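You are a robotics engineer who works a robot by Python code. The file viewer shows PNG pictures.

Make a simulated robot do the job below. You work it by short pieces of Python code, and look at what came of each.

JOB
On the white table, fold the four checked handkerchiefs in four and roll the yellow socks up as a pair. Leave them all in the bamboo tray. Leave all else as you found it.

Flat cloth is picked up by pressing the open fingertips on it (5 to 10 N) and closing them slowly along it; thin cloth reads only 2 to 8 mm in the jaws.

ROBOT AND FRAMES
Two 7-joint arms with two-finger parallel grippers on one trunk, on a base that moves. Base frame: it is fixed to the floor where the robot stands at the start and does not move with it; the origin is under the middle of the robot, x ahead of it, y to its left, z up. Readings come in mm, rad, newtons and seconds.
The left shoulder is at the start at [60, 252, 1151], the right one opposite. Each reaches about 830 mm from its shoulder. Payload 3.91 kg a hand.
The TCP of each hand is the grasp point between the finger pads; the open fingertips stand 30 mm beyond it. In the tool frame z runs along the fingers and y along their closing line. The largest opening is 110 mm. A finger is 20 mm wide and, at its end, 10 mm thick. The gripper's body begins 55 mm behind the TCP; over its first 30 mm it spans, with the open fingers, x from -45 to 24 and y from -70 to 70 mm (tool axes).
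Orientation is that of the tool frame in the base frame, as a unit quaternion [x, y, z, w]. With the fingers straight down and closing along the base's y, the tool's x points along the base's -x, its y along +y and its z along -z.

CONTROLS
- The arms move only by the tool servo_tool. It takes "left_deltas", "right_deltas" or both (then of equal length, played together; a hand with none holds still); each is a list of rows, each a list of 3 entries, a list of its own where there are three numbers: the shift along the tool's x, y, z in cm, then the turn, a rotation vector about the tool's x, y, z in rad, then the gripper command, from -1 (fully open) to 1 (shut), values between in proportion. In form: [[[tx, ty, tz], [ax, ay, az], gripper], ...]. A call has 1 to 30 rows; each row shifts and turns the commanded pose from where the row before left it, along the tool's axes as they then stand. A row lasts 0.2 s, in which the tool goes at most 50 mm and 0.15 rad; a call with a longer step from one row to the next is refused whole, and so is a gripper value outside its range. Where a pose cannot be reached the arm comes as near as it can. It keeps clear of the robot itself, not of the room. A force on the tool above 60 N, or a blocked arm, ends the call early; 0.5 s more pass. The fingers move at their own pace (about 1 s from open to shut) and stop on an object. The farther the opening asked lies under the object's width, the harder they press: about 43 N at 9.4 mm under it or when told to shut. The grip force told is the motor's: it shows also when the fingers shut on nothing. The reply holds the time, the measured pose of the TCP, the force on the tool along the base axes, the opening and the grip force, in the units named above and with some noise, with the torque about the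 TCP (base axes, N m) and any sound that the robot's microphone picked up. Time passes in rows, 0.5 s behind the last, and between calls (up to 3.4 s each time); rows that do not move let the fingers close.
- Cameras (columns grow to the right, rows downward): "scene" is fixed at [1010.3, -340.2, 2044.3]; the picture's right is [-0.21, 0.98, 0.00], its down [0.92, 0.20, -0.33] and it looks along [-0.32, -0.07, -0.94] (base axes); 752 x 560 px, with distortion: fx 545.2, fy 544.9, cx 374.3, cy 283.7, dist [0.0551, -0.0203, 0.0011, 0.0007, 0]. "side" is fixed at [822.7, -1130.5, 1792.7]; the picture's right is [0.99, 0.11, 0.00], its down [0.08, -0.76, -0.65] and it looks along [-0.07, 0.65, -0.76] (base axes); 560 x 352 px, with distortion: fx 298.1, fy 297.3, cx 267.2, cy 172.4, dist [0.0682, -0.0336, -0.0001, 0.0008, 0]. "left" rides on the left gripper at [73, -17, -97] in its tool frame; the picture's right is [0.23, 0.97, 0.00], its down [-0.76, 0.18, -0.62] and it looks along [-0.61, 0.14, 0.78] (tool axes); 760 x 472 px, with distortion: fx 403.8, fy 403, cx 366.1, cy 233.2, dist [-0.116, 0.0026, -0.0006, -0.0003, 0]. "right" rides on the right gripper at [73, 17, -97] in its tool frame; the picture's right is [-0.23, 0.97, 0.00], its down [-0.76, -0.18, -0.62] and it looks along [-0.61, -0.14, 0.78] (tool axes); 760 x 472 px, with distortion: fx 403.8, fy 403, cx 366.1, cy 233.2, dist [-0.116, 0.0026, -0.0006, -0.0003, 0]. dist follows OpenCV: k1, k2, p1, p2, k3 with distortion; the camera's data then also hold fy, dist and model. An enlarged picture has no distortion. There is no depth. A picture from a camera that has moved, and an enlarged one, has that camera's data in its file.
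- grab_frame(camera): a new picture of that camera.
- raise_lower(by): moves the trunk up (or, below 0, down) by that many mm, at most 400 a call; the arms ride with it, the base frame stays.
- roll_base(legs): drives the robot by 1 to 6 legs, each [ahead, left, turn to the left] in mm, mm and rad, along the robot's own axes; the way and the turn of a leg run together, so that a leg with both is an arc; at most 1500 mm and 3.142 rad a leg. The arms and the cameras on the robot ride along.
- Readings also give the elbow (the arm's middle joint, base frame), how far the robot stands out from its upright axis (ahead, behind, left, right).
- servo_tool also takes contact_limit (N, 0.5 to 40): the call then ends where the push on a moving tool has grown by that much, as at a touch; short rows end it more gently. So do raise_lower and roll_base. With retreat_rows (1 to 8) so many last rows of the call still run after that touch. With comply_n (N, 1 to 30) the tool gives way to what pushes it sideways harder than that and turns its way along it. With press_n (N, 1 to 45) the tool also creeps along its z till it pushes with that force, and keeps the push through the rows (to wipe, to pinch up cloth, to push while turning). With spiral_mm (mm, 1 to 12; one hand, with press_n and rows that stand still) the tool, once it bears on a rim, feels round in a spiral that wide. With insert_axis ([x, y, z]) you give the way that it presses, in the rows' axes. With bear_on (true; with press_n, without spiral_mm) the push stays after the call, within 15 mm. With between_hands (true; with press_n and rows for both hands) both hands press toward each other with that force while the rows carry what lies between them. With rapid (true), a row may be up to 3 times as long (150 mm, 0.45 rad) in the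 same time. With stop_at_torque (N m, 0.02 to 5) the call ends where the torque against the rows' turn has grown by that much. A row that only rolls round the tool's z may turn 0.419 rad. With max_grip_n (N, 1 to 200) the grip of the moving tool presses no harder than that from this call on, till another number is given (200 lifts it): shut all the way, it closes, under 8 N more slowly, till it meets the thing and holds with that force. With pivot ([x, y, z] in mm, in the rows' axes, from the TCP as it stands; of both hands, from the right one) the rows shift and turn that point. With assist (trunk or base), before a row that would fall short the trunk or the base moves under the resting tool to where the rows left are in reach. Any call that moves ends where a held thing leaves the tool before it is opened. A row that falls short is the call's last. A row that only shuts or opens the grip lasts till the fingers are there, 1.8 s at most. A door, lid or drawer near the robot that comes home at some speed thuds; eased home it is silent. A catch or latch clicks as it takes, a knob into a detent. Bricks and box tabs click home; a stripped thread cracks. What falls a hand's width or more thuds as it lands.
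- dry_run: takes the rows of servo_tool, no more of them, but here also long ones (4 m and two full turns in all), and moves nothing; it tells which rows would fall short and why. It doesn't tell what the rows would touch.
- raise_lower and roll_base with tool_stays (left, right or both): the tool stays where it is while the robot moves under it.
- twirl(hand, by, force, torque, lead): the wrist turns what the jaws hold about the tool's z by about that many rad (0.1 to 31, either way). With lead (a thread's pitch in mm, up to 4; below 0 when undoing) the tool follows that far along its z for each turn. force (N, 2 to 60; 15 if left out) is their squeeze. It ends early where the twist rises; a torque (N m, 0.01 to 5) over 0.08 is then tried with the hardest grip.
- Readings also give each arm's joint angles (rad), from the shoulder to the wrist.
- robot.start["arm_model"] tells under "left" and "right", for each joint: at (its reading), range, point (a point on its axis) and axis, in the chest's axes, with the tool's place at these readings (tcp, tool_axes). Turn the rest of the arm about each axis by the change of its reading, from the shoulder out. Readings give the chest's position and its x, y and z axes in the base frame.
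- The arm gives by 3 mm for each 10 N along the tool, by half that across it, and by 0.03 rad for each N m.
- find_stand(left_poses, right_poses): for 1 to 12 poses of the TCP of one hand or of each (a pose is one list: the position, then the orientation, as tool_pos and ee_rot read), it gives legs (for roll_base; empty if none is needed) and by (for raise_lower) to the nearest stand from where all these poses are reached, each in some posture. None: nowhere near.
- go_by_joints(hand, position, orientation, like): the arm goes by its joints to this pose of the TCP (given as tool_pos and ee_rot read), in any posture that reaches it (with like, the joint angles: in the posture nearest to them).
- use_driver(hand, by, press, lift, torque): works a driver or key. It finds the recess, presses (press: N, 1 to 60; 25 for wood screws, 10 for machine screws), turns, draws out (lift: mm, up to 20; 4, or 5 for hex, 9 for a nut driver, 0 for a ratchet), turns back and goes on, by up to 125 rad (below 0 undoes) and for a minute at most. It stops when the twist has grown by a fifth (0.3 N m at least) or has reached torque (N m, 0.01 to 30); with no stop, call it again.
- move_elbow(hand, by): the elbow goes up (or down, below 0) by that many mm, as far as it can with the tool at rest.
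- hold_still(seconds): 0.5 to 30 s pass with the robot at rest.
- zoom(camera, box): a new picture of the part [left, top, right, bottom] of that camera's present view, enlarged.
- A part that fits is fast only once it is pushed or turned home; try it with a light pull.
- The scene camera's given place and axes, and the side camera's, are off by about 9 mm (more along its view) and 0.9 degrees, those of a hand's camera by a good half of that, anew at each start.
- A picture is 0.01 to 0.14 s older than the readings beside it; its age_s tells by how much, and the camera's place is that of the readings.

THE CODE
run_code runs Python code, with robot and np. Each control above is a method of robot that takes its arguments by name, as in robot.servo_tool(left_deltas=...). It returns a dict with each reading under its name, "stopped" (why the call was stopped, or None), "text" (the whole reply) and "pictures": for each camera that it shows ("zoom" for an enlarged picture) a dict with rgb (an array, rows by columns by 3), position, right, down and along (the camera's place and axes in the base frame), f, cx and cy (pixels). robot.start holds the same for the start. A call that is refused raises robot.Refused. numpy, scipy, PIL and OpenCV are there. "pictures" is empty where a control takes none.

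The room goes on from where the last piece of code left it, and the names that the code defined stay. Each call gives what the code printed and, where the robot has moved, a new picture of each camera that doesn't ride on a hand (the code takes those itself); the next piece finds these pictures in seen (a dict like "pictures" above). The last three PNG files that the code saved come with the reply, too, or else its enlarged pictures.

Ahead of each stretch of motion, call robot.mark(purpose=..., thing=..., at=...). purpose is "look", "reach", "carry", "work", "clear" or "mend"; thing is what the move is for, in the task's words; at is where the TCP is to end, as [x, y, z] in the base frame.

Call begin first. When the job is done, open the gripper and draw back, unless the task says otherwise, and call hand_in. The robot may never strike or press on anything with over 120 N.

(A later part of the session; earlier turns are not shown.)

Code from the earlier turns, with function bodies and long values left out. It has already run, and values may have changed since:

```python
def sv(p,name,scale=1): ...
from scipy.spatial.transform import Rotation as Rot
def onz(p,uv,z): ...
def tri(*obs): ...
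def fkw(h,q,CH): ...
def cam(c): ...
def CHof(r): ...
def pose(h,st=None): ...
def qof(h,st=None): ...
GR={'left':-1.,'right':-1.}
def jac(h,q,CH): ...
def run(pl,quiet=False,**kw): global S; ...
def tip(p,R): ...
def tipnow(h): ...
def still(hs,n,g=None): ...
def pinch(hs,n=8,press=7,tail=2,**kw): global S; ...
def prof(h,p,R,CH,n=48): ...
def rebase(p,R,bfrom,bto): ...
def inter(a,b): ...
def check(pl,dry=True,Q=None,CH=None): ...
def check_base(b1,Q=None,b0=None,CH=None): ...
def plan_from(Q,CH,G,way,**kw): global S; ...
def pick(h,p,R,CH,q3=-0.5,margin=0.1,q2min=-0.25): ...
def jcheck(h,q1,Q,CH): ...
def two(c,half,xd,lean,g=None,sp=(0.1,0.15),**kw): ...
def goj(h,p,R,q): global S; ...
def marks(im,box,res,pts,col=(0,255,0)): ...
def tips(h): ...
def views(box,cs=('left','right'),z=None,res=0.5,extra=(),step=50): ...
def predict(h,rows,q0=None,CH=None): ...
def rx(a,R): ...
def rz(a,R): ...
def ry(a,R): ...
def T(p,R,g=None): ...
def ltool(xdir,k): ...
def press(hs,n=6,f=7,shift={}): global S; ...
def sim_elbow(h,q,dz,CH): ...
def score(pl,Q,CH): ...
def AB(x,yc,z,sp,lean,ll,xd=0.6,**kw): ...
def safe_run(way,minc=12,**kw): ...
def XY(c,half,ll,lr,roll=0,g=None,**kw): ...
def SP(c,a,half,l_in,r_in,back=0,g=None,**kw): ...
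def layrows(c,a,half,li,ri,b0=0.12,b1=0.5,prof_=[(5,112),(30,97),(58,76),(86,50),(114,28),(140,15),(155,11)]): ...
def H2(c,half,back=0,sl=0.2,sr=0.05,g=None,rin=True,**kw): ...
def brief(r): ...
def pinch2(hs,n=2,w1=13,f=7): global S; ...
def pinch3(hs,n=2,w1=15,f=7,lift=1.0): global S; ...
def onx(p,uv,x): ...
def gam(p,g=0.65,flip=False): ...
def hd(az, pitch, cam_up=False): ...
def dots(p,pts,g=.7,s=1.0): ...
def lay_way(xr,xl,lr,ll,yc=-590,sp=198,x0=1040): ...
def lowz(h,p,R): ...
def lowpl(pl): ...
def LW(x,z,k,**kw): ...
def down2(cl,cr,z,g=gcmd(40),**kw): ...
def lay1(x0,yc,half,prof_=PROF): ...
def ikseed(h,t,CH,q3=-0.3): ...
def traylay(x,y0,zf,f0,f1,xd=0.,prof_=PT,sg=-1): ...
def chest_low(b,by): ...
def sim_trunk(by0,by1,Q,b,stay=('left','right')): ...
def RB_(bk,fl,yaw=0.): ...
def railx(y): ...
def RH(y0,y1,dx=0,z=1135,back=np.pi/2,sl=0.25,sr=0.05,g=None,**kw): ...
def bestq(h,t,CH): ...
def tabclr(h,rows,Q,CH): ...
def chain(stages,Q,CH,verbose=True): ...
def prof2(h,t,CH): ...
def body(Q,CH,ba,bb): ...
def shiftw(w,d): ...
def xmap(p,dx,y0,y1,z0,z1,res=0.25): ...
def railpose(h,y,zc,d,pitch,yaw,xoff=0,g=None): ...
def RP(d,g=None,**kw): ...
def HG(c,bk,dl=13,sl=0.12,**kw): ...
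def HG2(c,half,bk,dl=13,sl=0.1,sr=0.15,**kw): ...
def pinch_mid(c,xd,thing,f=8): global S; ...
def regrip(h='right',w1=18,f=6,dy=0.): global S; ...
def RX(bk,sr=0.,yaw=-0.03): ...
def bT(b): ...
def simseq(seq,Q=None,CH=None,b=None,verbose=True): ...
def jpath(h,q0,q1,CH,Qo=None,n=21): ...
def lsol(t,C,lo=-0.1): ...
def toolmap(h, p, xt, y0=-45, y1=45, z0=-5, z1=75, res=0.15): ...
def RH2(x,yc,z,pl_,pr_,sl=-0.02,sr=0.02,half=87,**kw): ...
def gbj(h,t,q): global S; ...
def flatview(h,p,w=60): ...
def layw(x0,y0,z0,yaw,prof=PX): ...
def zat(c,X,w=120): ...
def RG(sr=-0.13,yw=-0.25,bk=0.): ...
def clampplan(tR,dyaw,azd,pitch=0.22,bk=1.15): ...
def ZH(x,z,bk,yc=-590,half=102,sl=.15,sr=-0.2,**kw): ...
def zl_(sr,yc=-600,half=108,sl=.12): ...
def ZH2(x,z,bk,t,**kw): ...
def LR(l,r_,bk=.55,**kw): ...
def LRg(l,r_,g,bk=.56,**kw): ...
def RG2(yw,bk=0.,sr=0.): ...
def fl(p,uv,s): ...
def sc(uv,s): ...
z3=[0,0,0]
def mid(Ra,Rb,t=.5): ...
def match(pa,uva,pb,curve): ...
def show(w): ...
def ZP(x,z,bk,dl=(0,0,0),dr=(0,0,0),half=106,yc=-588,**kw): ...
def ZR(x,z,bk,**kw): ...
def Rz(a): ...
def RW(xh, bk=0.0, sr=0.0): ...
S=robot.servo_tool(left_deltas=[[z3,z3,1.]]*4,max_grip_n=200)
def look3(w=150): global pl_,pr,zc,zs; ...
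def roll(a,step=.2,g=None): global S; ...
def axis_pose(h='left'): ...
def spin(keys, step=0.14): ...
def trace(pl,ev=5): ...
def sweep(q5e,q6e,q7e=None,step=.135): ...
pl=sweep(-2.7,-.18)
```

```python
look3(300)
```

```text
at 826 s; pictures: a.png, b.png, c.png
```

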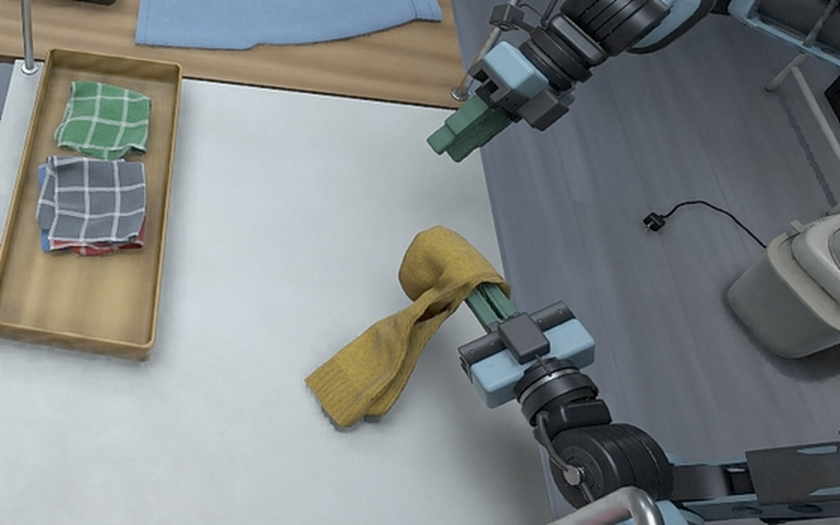

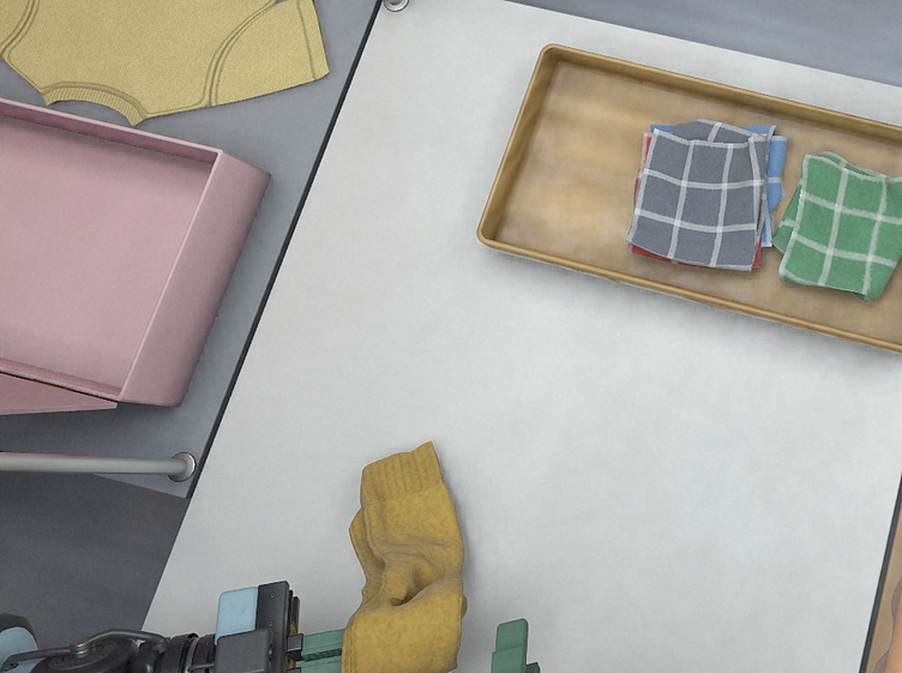

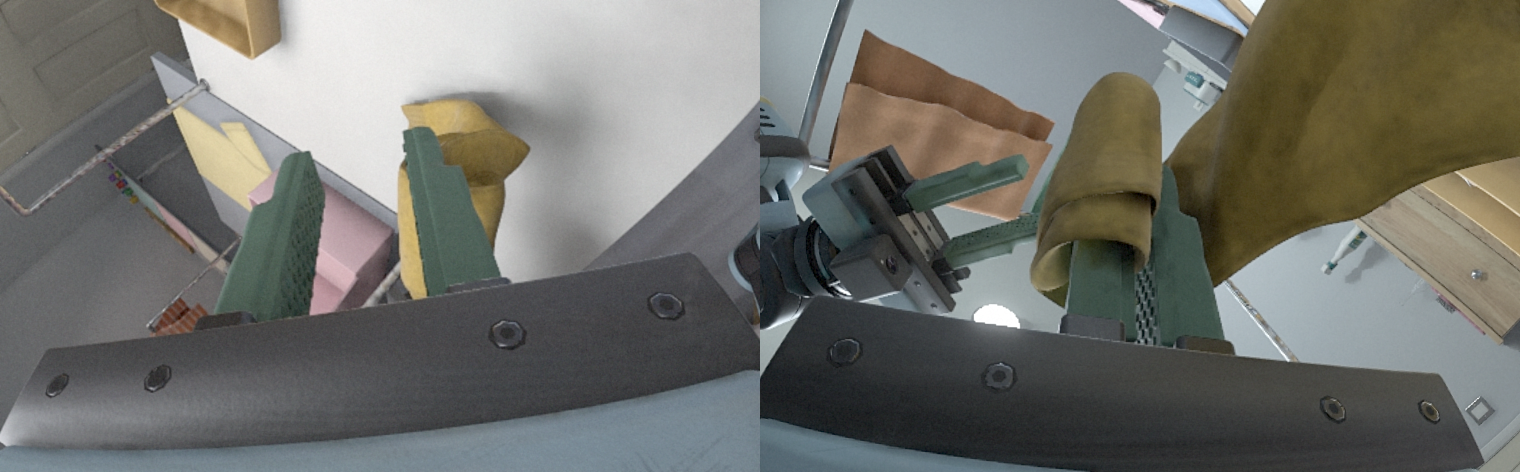

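```python
t0,a0,p0,f0=axis_pose(); print(t0.round(),a0,p0,f0)
for pt,dz in [(0.0,0),(0.05,0),(0.05,-15),(0.1,0)]:
    print('pitch',pt,'dz',dz)
    pl=spin([(t0+[0,0,dz],a0,pt,1.0),(t0+[0,0,dz],a0,pt,5.6)])
    trace(pl,6)
```

```text
[1188. -700.  940.] 1.946256017780487 0.20398814796451492 2.7997244284278375
pitch 0.0 dz 0
   5 [ 1.24  0.32 -1.32  1.65  0.16 -0.11  0.31] [ 1382. -1192.   960.] 119 fore-postG err 0 0.00
   11 [ 1.21  0.31 -1.3   1.63 -0.27 -0.06 -0.09] [ 1388. -1189.   952.] 121 fore-postG err 0 0.00
   17 [ 1.24  0.32 -1.34  1.63 -0.69 -0.07 -0.49] [ 1382. -1191.   959.] 119 fore-postG err 0 0.00
   23 [ 1.32  0.33 -1.43  1.63 -1.08 -0.13 -0.87] [ 1370. -1194.   976.] 116 fore-postG err 0 0.00
   29 [ 1.5   0.34 -1.68  1.63 -1.25 -0.31 -1.36] [ 1342. -1194.  1021.] 105 fore-postG err 0 0.00
   35 [ 1.67  0.3  -1.9   1.63 -1.23 -0.47 -2.06] [ 1321. -1183.  1064.] 95 fore-postG err 0 0.00
   41 [ 1.8   0.24 -2.08  1.63 -1.19 -0.62 -2.79] [ 1308. -1166.  1101.] 89 fore-postG err 0 0.00
   47 [ 2.1   0.01 -2.52  1.52 -1.3  -0.9  -2.95] [ 1300. -1096.  1190.] 63 fore-postG err 9 0.23
   47 [ 2.1   0.01 -2.52  1.52 -1.3  -0.9  -2.95] [ 1300. -1096.  1190.] 63 fore-postG err 9 0.23
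pitch 0.05 dz 0
   5 [ 1.29  0.33 -1.35  1.67  0.19 -0.15  0.33] [ 1375. -1194.   970.] 117 fore-postG err 0 0.00
   11 [ 1.29  0.33 -1.38  1.65 -0.23 -0.11 -0.06] [ 1374. -1194.   971.] 117 fore-postG err 0 0.00
   17 [ 1.35  0.34 -1.46  1.65 -0.64 -0.14 -0.43] [ 1364. -1196.   986.] 114 fore-postG err 0 0.00
   23 [ 1.48  0.34 -1.61  1.65 -0.99 -0.24 -0.81] [ 1345. -1197.  1015.] 106 fore-postG err 0 0.00
   29 [ 1.68  0.31 -1.88  1.65 -1.12 -0.42 -1.32] [ 1320. -1186.  1068.] 95 fore-postG err 0 0.00
   35 [ 1.85  0.24 -2.11  1.65 -1.1  -0.6  -1.98] [ 1305. -1163.  1116.] 87 fore-postG err 0 0.00
   41 [ 1.99  0.13 -2.3   1.65 -1.05 -0.76 -2.69] [ 1298. -1133.  1157.] 84 fore-postG err 0 0.00
   47 [ 2.28 -0.19 -2.54  1.57 -1.03 -1.1  -2.95] [ 1320. -1031.  1245.] 101 fore-postG err 111 0.31
   47 [ 2.28 -0.19 -2.54  1.57 -1.03 -1.1  -2.95] [ 1320. -1031.  1245.] 101 fore-postG err 111 0.31
pitch 0.05 dz -15
   5 [ 1.26  0.32 -1.35  1.64  0.18 -0.13  0.32] [ 1379. -1192.   964.] 118 fore-postG err 0 0.00
   11 [ 1.25  0.32 -1.36  1.62 -0.25 -0.08 -0.08] [ 1382. -1191.   960.] 119 fore-postG err 0 0.00
   17 [ 1.29  0.33 -1.41  1.62 -0.66 -0.1  -0.46] [ 1374. -1193.   970.] 117 fore-postG err 0 0.00
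   23 [ 1.39  0.34 -1.54  1.62 -1.04 -0.18 -0.84] [ 1358. -1195.   993.] 112 fore-postG err 0 0.00
   29 [ 1.59  0.32 -1.8   1.62 -1.18 -0.36 -1.34] [ 1330. -1188.  1042.] 100 fore-postG err 0 0.00
   35 [ 1.76  0.26 -2.03  1.62 -1.17 -0.54 -2.02] [ 1312. -1170.  1087.] 91 fore-postG err 0 0.00
   41 [ 1.89  0.18 -2.22  1.62 -1.12 -0.69 -2.74] [ 1302. -1146.  1126.] 86 fore-postG err 0 0.00
   47 [ 2.09  0.01 -2.52  1.51 -1.31 -0.85 -2.95] [ 1300. -1096.  1186.] 63 fore-postG err 9 0.22
   47 [ 2.09  0.01 -2.52  1.51 -1.31 -0.85 -2.95] [ 1300. -1096.  1186.] 63 fore-postG err 9 0.22
pitch 0.1 dz 0
   5 [ 1.33  0.34 -1.38  1.68  0.22 -0.19  0.34] [ 1367. -1195.   980.] 115 fore-postG err 0 0.00
   11 [ 1.37  0.34 -1.45  1.67 -0.18 -0.17 -0.03] [ 1361. -1197.   990.] 113 fore-postG err 0 0.00
   17 [ 1.46  0.35 -1.56  1.67 -0.57 -0.2  -0.4 ] [ 1348. -1198.  1012.] 107 fore-postG err 0 0.00
   23 [ 1.61  0.34 -1.75  1.67 -0.89 -0.3  -0.78] [ 1328. -1194.  1050.] 99 fore-postG err 0 0.00
   29 [ 1.82  0.27 -2.02  1.67 -1.02 -0.49 -1.28] [ 1308. -1174.  1107.] 89 fore-postG err 0 0.00
   35 [ 1.99  0.16 -2.26  1.67 -1.01 -0.67 -1.91] [ 1299. -1141.  1158.] 84 fore-postG err 0 0.00
   41 [ 2.13  0.02 -2.46  1.67 -0.96 -0.85 -2.58] [ 1300. -1099.  1199.] 85 fore-postG err 0 0.00
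   47 [ 2.33 -0.21 -2.54  1.6  -0.99 -1.07 -2.95] [ 1326. -1024.  1260.] 110 fore-postG err 117 0.31
   47 [ 2.33 -0.21 -2.54  1.6  -0.99 -1.07 -2.95] [ 1326. -1024.  1260.] 110 fore-postG err 117 0.31
at 826 s; pictures: none, as the robot has not moved
```

```python
pl=spin([(t0+[0,0,-5],a0,0.02,1.1),(t0+[0,0,-5],a0,0.02,0.7)])
robot.mark(purpose='work',thing='yellow socks',at=[float(v) for v in pl['left'][-1][0]])
check(pl,False); run(pl); print(qof('left')); look3(170)
```

```text
left 14 rows; min clear 116 fore-postG @0; max err 0; end q [ 1.24  0.32 -1.34  1.63 -0.38 -0.07 -0.2 ] elb [ 1383. -1191.   958.]
  arms apart 160 @0
t 829.0 stopped: None {'stops so far': 1}
  left tip [1188.5 -700.2  935.5] F [-0.5, 0.2, -0.7] Mx_tool -0.06 w 3.7 g 42.8 elb [ 1384. -1190.   957.] q [ 1.24  0.32 -1.33  1.62 -0.37 -0.07 -0.22] clr 120 hand-postG
  right tip [1170.2 -600.3 1005.4] F [0.2, -0.4, 0.6] Mx_tool -0.00 w 30.3 g 0.1 elb [1514. -336. 1072.] q [ 1.28  1.05 -0.71  2.09  1.2  -1.24 -1.14] clr 55 fore-postW
[ 1.24  0.32 -1.33  1.62 -0.37 -0.07 -0.22]
at 829 s; pictures: scene, side, a.png, b.png, c.png
```

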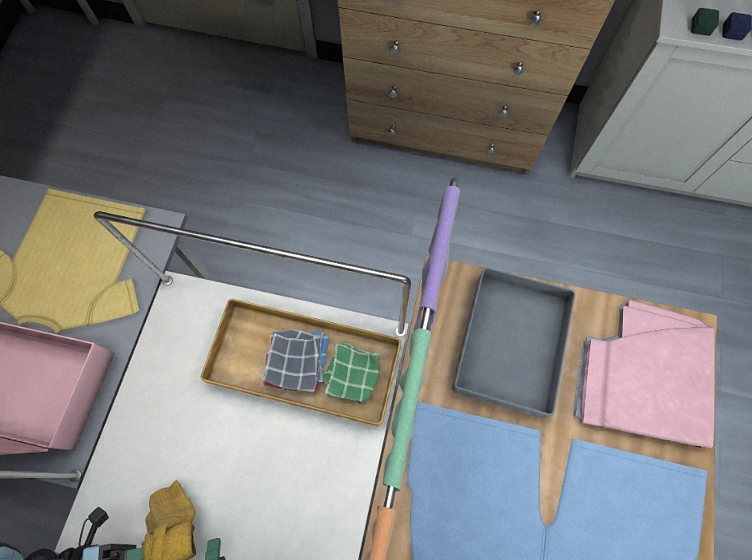

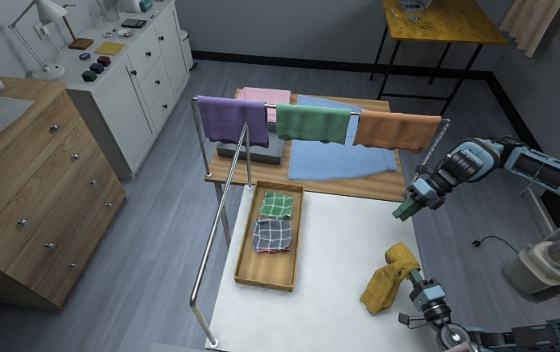

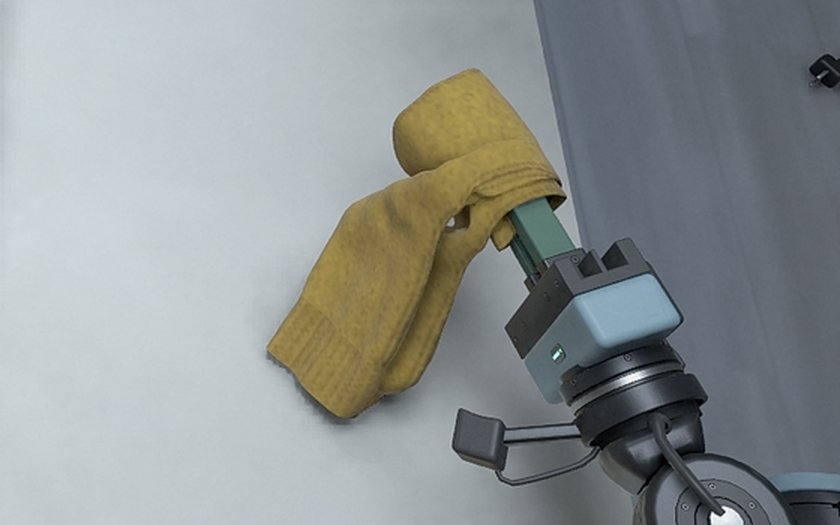

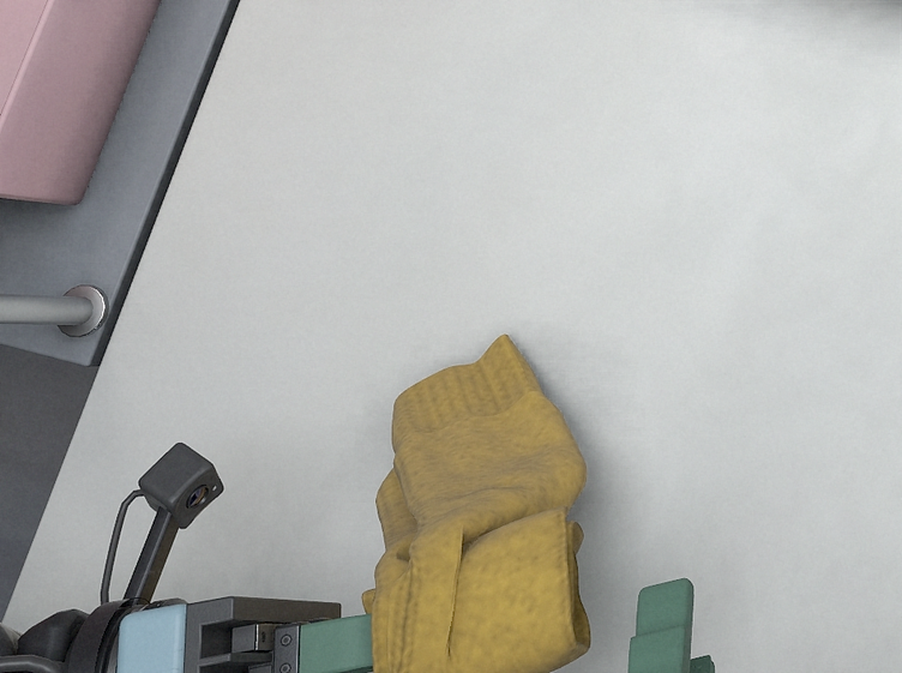

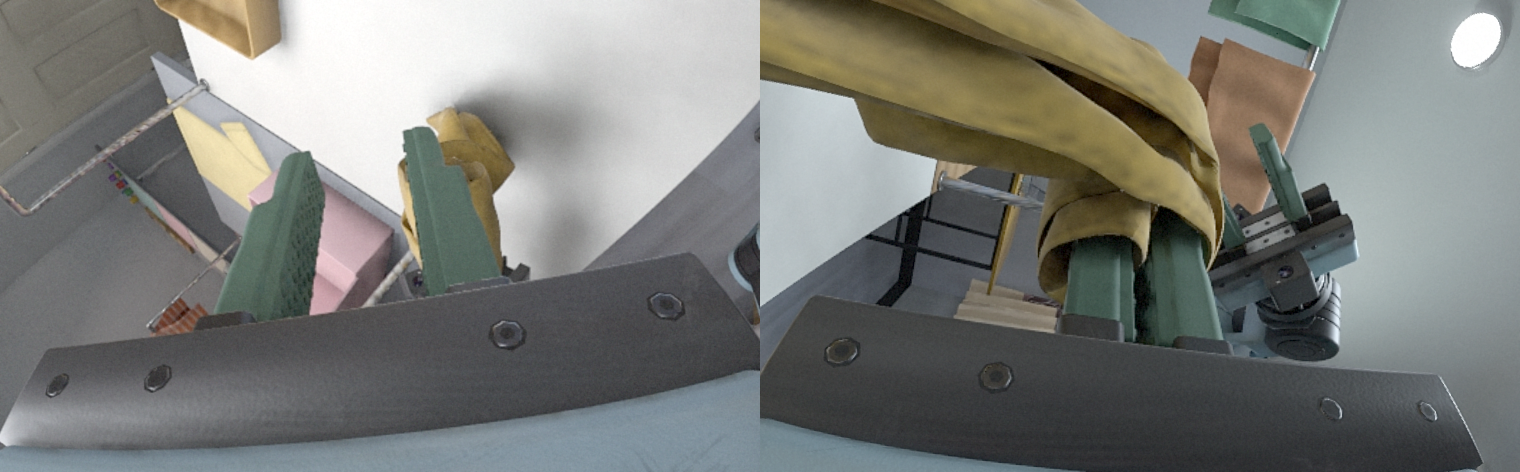

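```python
t1,a1,p1,f1=axis_pose()
pl=spin([(t1,a0,0.05,1.0),(t1,a0,0.05,1.0)])
check(pl,False); run(pl); print(qof('left')); look3(170)
```

```text
left 16 rows; min clear 101 fore-postG @15; max err 0; end q [ 1.57  0.33 -1.75  1.64 -1.11 -0.33 -1.15] elb [ 1333. -1192.  1039.]
  arms apart 169 @5
t 833.1 stopped: None {'stops so far': 1}
  left tip [1188.4 -700.6  935.2] F [-0.7, 0.1, -0.3] Mx_tool -0.07 w 3.7 g 42.9 elb [ 1334. -1192.  1038.] q [ 1.57  0.33 -1.75  1.64 -1.13 -0.33 -1.14] clr 102 fore-postG
  right tip [1170.2 -600.4 1005.4] F [0.2, -0.3, 0.8] Mx_tool -0.00 w 30.3 g 0.0 elb [1514. -336. 1072.] q [ 1.27  1.05 -0.71  2.09  1.2  -1.24 -1.14] clr 55 fore-postW
[ 1.57  0.33 -1.75  1.64 -1.13 -0.33 -1.14]
at 835 s; pictures: scene, side, a.png, b.png, c.png
```

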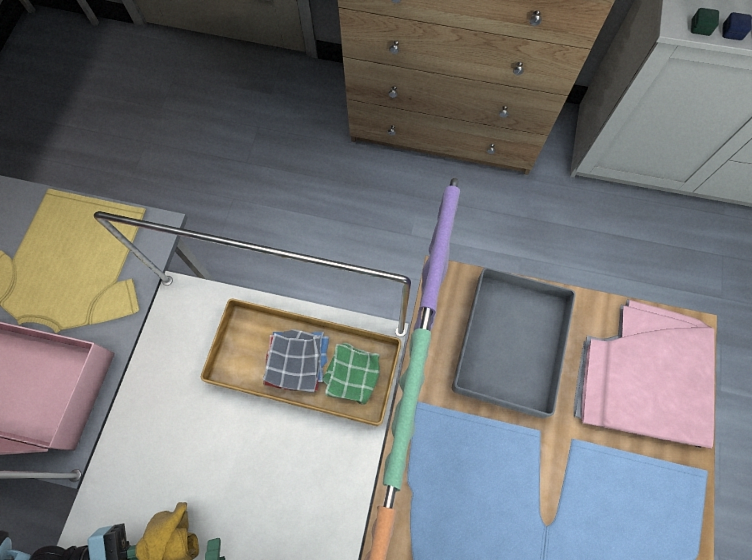

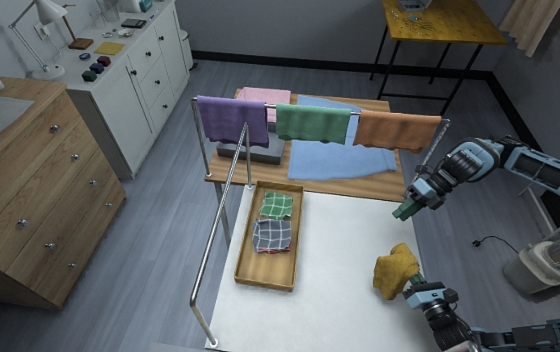

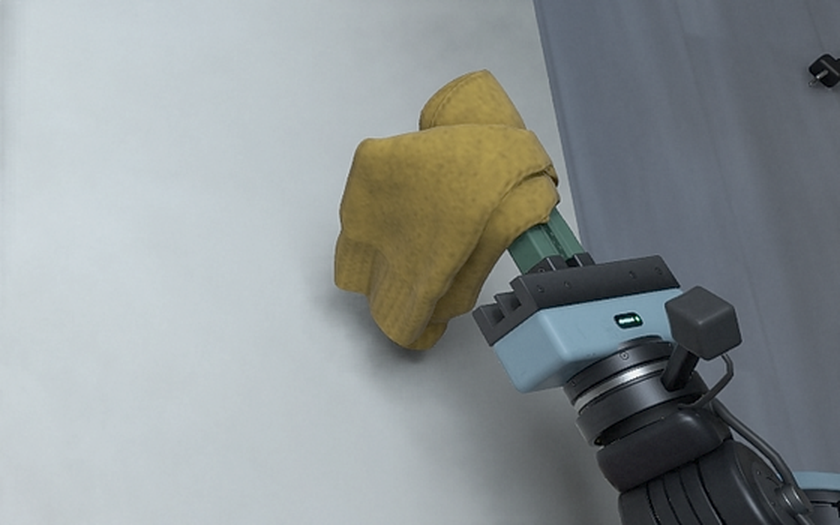

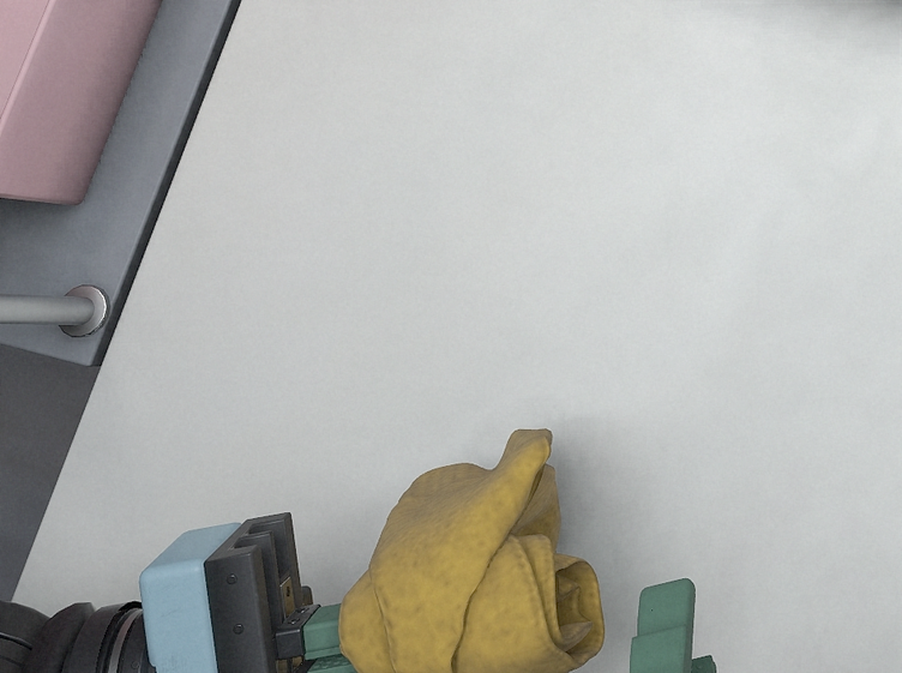

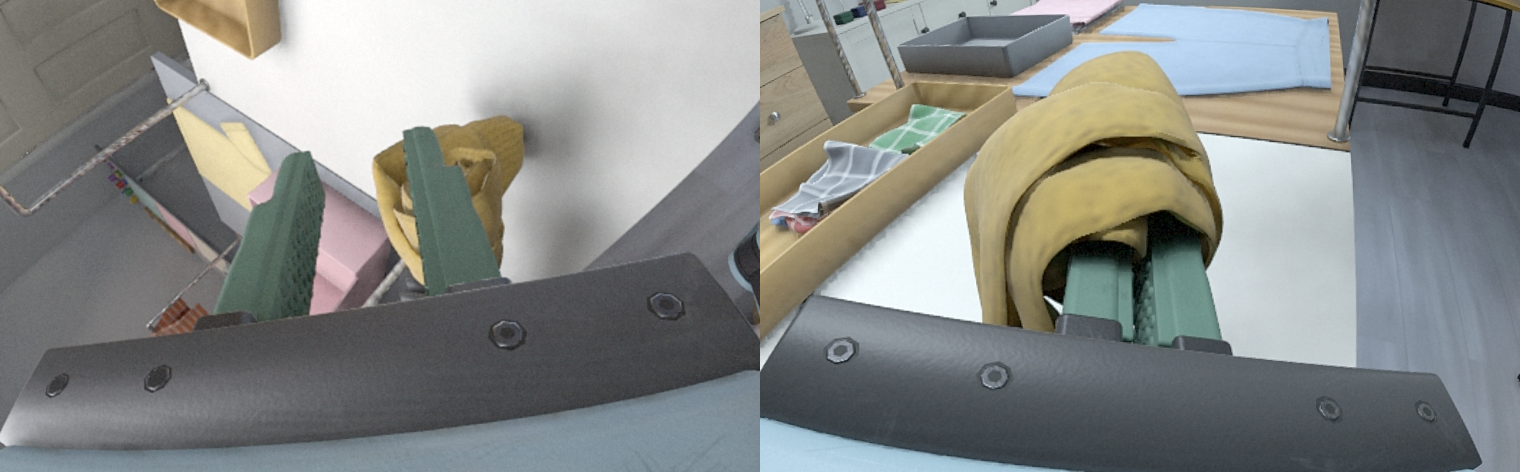

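```python
t1,a1,p1,f1=axis_pose(); print(t1.round(),a1,p1,f1)
for pt,dz in [(0.0,0),(0.1,0),(0.2,0),(0.35,0),(-.1,0)]:
    print('pitch',pt,'dz',dz)
    pl=spin([(t1+[0,0,dz],a0,pt,1.0),(t1+[0,0,dz],a0,pt,1.9)])
    trace(pl,4)
```

```text
[1188. -701.  935.] 1.947806954450355 0.04571737859151498 0.3144087711567549
pitch 0.0 dz 0
   3 [ 1.65  0.3  -1.88  1.63 -1.21 -0.44 -1.47] [ 1323. -1184.  1060.] 96 fore-postG err 0 0.00
   7 [ 1.72  0.27 -1.98  1.61 -1.23 -0.55 -1.87] [ 1315. -1175.  1078.] 92 fore-postG err 0 0.00
   11 [ 1.8   0.23 -2.09  1.61 -1.2  -0.63 -2.36] [ 1308. -1163.  1100.] 89 fore-postG err 0 0.00
   15 [ 1.88  0.19 -2.2   1.61 -1.16 -0.72 -2.84] [ 1303. -1149.  1121.] 86 fore-postG err 0 0.00
   19 [ 2.24 -0.22 -2.54  1.6  -0.9  -1.23 -2.95] [ 1320. -1023.  1231.] 114 fore-postG err 111 0.27
   21 [ 2.08  0.01 -2.52  1.47 -1.4  -0.88 -2.95] [ 1300. -1096.  1184.] 56 fore-postG err 14 0.27
pitch 0.1 dz 0
   3 [ 1.72  0.3  -1.93  1.65 -1.09 -0.44 -1.53] [ 1316. -1181.  1079.] 93 fore-postG err 0 0.00
   7 [ 1.86  0.24 -2.09  1.66 -1.04 -0.54 -1.92] [ 1305. -1165.  1118.] 87 fore-postG err 0 0.00
   11 [ 1.96  0.17 -2.24  1.66 -1.03 -0.66 -2.34] [ 1299. -1144.  1149.] 84 fore-postG err 0 0.00
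   15 [ 2.06  0.09 -2.38  1.66 -0.99 -0.77 -2.78] [ 1298. -1119.  1177.] 84 fore-postG err 0 0.00
   19 [ 2.3  -0.21 -2.54  1.64 -0.89 -1.1  -2.95] [ 1323. -1026.  1250.] 115 fore-postG err 104 0.24
   21 [ 2.17  0.   -2.52  1.54 -1.34 -0.77 -2.95] [ 1302. -1094.  1212.] 60 fore-postG err 12 0.26
pitch 0.2 dz 0
   3 [ 1.79  0.28 -1.99  1.67 -0.98 -0.45 -1.56] [ 1310. -1177.  1099.] 90 fore-postG err 0 0.00
   7 [ 1.99  0.19 -2.19  1.69 -0.88 -0.53 -1.93] [ 1299. -1151.  1158.] 84 fore-postG err 0 0.00
   11 [ 2.1   0.09 -2.36  1.69 -0.9  -0.66 -2.29] [ 1299. -1121.  1193.] 83 fore-postG err 0 0.00
   15 [ 2.2  -0.02 -2.5   1.69 -0.88 -0.79 -2.68] [ 1304. -1087.  1223.] 87 fore-postG err 0 0.00
   19 [ 2.2  -0.01 -2.52  1.61 -1.11 -0.72 -2.95] [ 1304. -1089.  1222.] 71 fore-postG err 9 0.11
   21 [ 2.39 -0.23 -2.54  1.61 -1.03 -0.95 -2.95] [ 1334. -1019.  1279.] 114 fore-postG err 124 0.33
pitch 0.35 dz 0
   3 [ 1.89  0.25 -2.06  1.69 -0.83 -0.45 -1.6 ] [ 1304. -1168.  1129.] 86 fore-postG err 0 0.00
   7 [ 2.16  0.1  -2.31  1.72 -0.69 -0.48 -1.9 ] [ 1301. -1123.  1213.] 83 fore-postG err 0 0.00
   11 [ 2.27 -0.02 -2.47  1.72 -0.77 -0.6  -2.18] [ 1309. -1087.  1246.] 88 fore-postG err 0 0.00
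   15 [ 2.3  -0.06 -2.52  1.72 -0.78 -0.64 -2.66] [ 1313. -1075.  1255.] 90 fore-postG err 0 0.00
   19 [ 2.29 -0.04 -2.52  1.65 -1.02 -0.57 -2.95] [ 1311. -1080.  1253.] 77 fore-postG err 7 0.09
   21 [ 2.29 -0.04 -2.52  1.58 -1.28 -0.5  -2.95] [ 1311. -1081.  1253.] 65 fore-postG err 14 0.17
pitch -0.1 dz 0
   3 [ 1.59  0.31 -1.83  1.6  -1.34 -0.45 -1.41] [ 1330. -1185.  1043.] 99 fore-postG err 0 0.00
   7 [ 1.6   0.28 -1.89  1.56 -1.45 -0.57 -1.77] [ 1328. -1177.  1044.] 98 fore-postG err 0 0.00
   11 [ 1.63  0.27 -1.93  1.56 -1.43 -0.6  -2.31] [ 1324. -1174.  1052.] 96 fore-postG err 0 0.00
   15 [ 1.66  0.26 -1.97  1.56 -1.4  -0.63 -2.84] [ 1321. -1171.  1060.] 94 fore-postG err 0 0.00
   19 [ 2.16 -0.21 -2.54  1.53 -0.95 -1.31 -2.95] [ 1315. -1025.  1206.] 109 fore-postG err 106 0.28
   21 [ 2.01 -0.02 -2.52  1.39 -1.41 -1.03 -2.95] [ 1300. -1088.  1159.] 56 fore-postG err 18 0.28
at 835 s; pictures: none, as the robot has not moved
```

```python
c=tipnow('left')-20*pose('left')[1][:,2]
zs=zat('side',c-[35,20,50],w=94); zr=zat('right',c-[20,0,50],w=260); zc=zat('scene',c-[50,20,50],w=130)
ax=pose('left')[1][:,2]; far=np.array([-ax[1],ax[0],0]); far/=np.linalg.norm(far); tp=tipnow('left')
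pts=[tp,tp-85*ax]+[tp+30*far-np.array([0,0,k]) for k in (0,50,100,150)]
sv(dots(zs,pts,.75,1.5),'a.png'); sv(dots(zr,pts,.7,1.2),'b.png'); sv(dots(zc,pts,.75,1.2),'c.png')
print(zs['rgb'].shape,zr['rgb'].shape,zc['rgb'].shape)
```

```text
(350, 560, 3) (473, 760, 3) (561, 752, 3)
at 836 s; pictures: a.png, b.png, c.png
```

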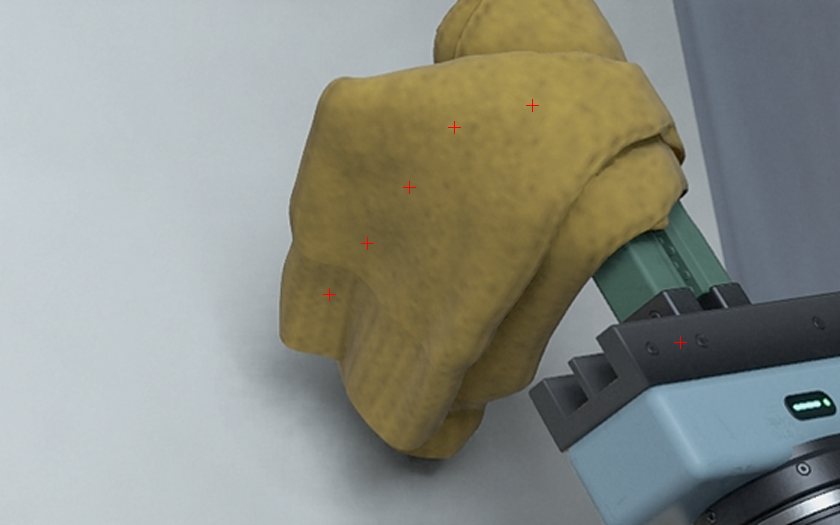

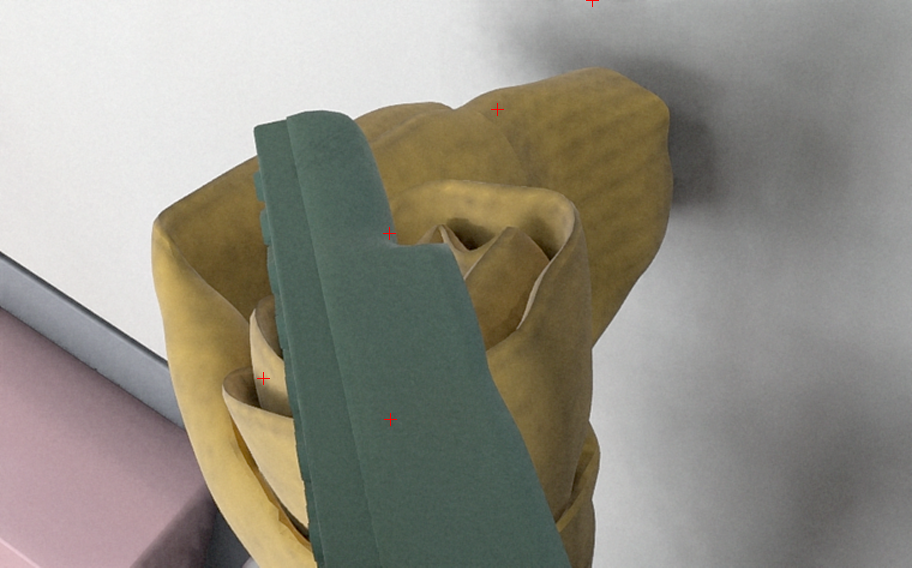

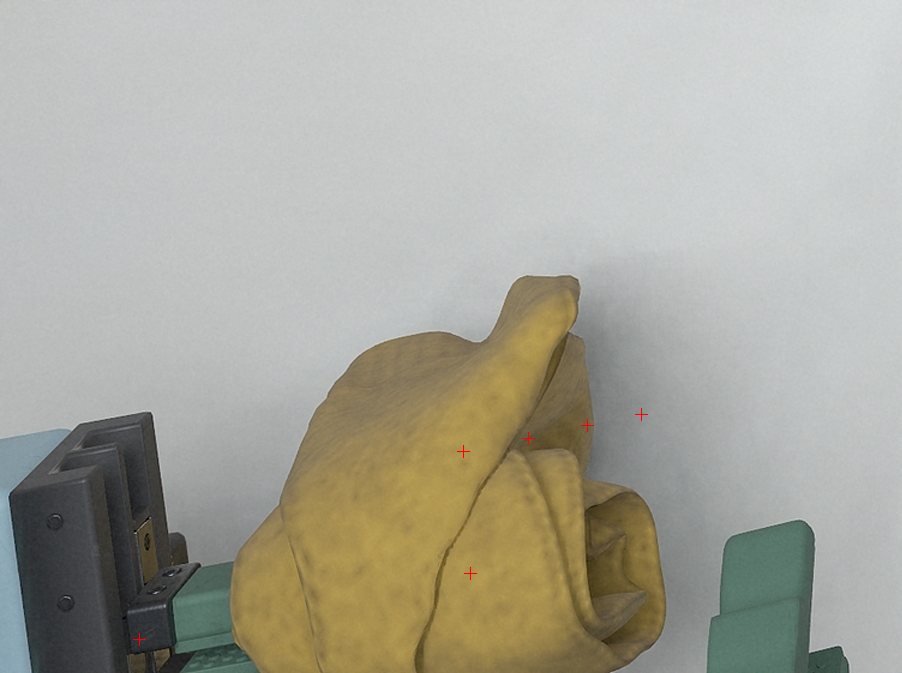

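```python
def rel(X):
    d=np.array(X)-tipnow('left'); ax=pose('left')[1][:,2]; far=np.array([-ax[1],ax[0],0]); far/=np.linalg.norm(far)
    return np.array([d@ax,d@far,d@np.cross(ax,far)]).round()
X,e=tri((zs,np.array([335,80])/1.5),(zc,np.array([570,295])/1.2),(zr,np.array([160,220])/1.2)); print('kink',X.round(),e,rel(X))
X,e=tri((zs,np.array([283,345])/1.5),(zc,np.array([520,278])/1.2)); print('outer cuff corner',X.round(),e,rel(X))
X,e=tri((zs,np.array([283,345])/1.5),(zc,np.array([575,278])/1.2)); print('outer cuff corner',X.round(),e,rel(X))
X,e=tri((zs,np.array([410,452])/1.5),(zc,np.array([400,335])/1.2)); print('outer cuff near corner',X.round(),e,rel(X))
for z in (782,800,820): print(z,rel(onz(zs,np.array([440,458])/1.5,z)),rel(onz(zr,np.array([665,110])/1.2,z)),rel(onz(zs,np.array([410,452])/1.5,z)),rel(onz(zs,np.array([283,345])/1.5,z)))
```

```text
kink [1123. -697.  927.] [2.8, 4.7, 3.1] [28. 59. -7.]
outer cuff corner [1128. -748.  823.] [0.8, 0.8] [ -17.   73. -113.]
outer cuff corner [1130. -739.  803.] [4.6, 4.6] [  -9.   68. -132.]
outer cuff near corner [1158. -780.  826.] [9.8, 9.8] [ -58.   57. -112.]
782 [ -57.   19. -156.] [ -24.   12. -154.] [ -53.   29. -156.] [  -5.   55. -154.]
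800 [ -62.   28. -138.] [ -12.    5. -136.] [ -57.   37. -138.] [ -10.   63. -136.]
820 [ -67.   37. -118.] [   1.   -4. -115.] [ -62.   46. -118.] [ -16.   72. -116.]
at 836 s; pictures: none, as the robot has not moved
```

```python
t1,a1,p1,f1=axis_pose()
pl=spin([(t1,a0,0.16,0.9),(t1,a0,0.16,1.2)])
trace(pl,4); check(pl,True)
o=predict('left',pl['left'])
if max(k[3] for k in o)<2 and min(k[2][0] for k in o)>60:
    robot.mark(purpose='work',thing='yellow socks',at=[float(v) for v in pl['left'][-1][0]])
    run(pl); print(qof('left')); look3(150)
```

```text
3 [ 1.78  0.28 -1.98  1.66 -1.   -0.45 -1.56] [ 1311. -1178.  1095.] 91 fore-postG err 0 0.00
   7 [ 1.95  0.21 -2.17  1.68 -0.94 -0.55 -1.95] [ 1300. -1154.  1146.] 85 fore-postG err 0 0.00
   11 [ 2.06  0.12 -2.33  1.68 -0.94 -0.67 -2.32] [ 1298. -1128.  1179.] 83 fore-postG err 0 0.00
   15 [ 2.15  0.02 -2.47  1.68 -0.92 -0.79 -2.73] [ 1301. -1097.  1208.] 85 fore-postG err 0 0.00
   15 [ 2.15  0.02 -2.47  1.68 -0.92 -0.79 -2.73] [ 1301. -1097.  1208.] 85 fore-postG err 0 0.00
left 16 rows; min clear 84 fore-postG @11; max err 0; end q [ 2.15  0.02 -2.47  1.68 -0.92 -0.79 -2.73] elb [ 1301. -1097.  1208.]
  arms apart 161 @15
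dry: every row is in reach
t 840.3 stopped: None {'stops so far': 1}
  left tip [1188.6 -700.   935.6] F [-0.6, 0.3, -0.8] Mx_tool 0.06 w 3.7 g 42.6 elb [ 1298. -1118.  1189.] q [ 2.1   0.08 -2.37  1.69 -0.92 -0.72 -2.82] clr 85 fore-postG
  right tip [1170.2 -600.5 1005.1] F [0.4, -0.3, 0.6] Mx_tool 0.03 w 30.3 g 0.2 elb [1513. -336. 1071.] q [ 1.28  1.05 -0.71  2.09  1.2  -1.24 -1.14] clr 55 fore-postW
[ 2.1   0.08 -2.37  1.69 -0.92 -0.72 -2.82]
at 842 s; pictures: scene, side, a.png, b.png, c.png
```

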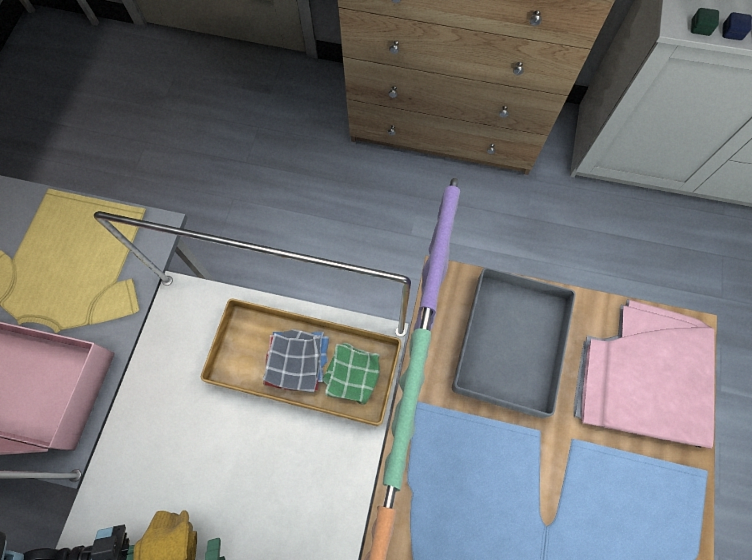

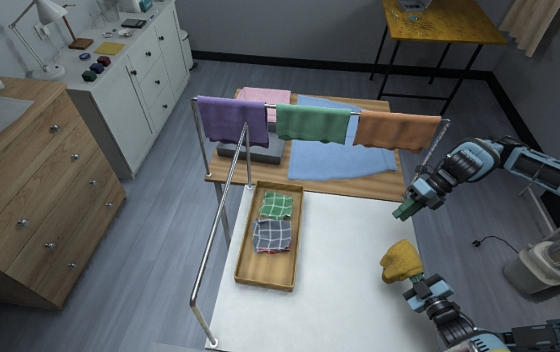

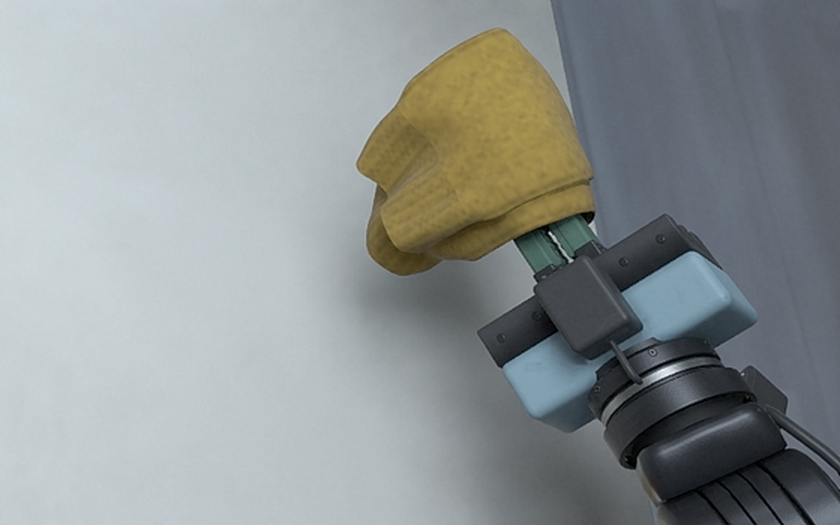

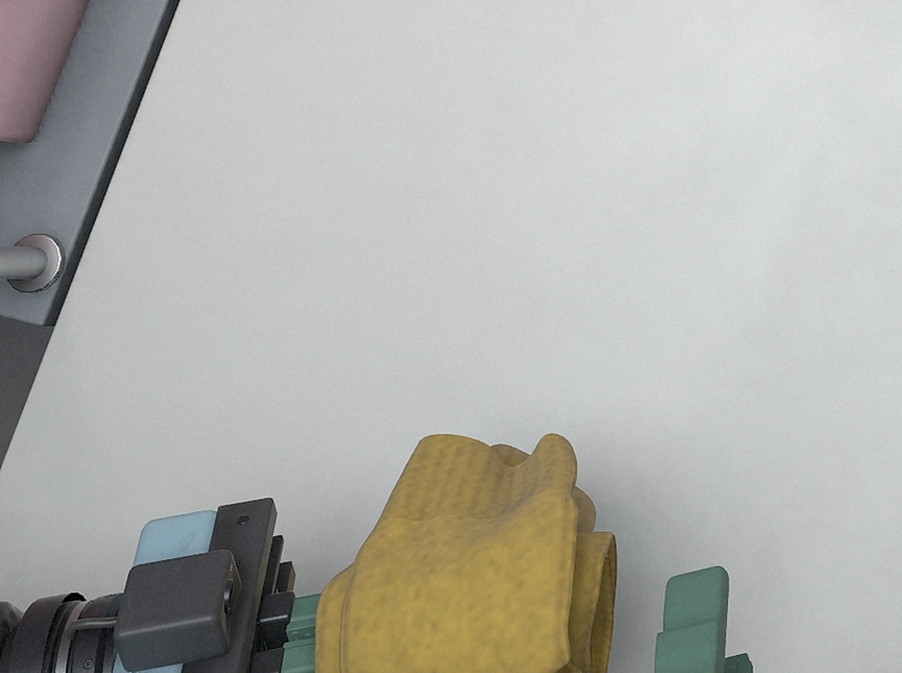

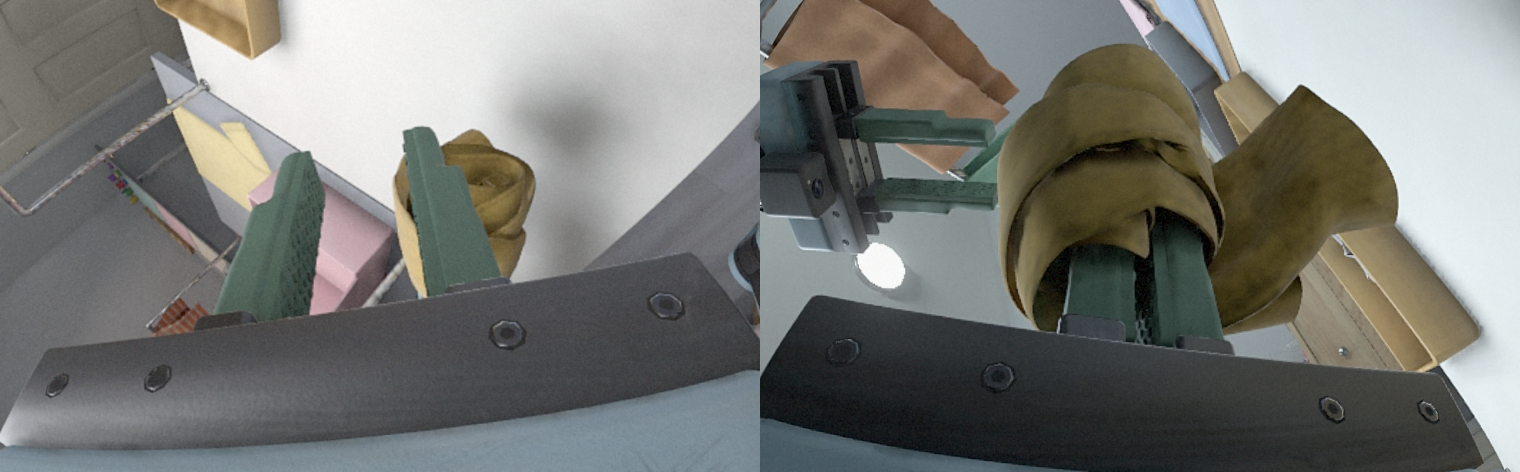

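```python
c=tipnow('left')-10*pose('left')[1][:,2]
zs=zat('side',c-[20,10,20],w=94); zr=zat('right',c-[10,0,20],w=260); zc=zat('scene',c-[50,20,50],w=130); zl=cam('left')
ax=pose('left')[1][:,2]; far=np.array([-ax[1],ax[0],0]); far/=np.linalg.norm(far); tp=tipnow('left')
pts=[tp,tp-85*ax,tp+40*ax]
sv(dots(zs,pts,.75,1.5),'a.png'); sv(np.hstack([dots(zr,pts,.6,1.0)[:472],dots(zl,pts,.6,1.0)]),'b.png'); sv(dots(zc,pts,.75,1.2),'c.png')
```

```text
at 847 s; pictures: a.png, b.png, c.png
```

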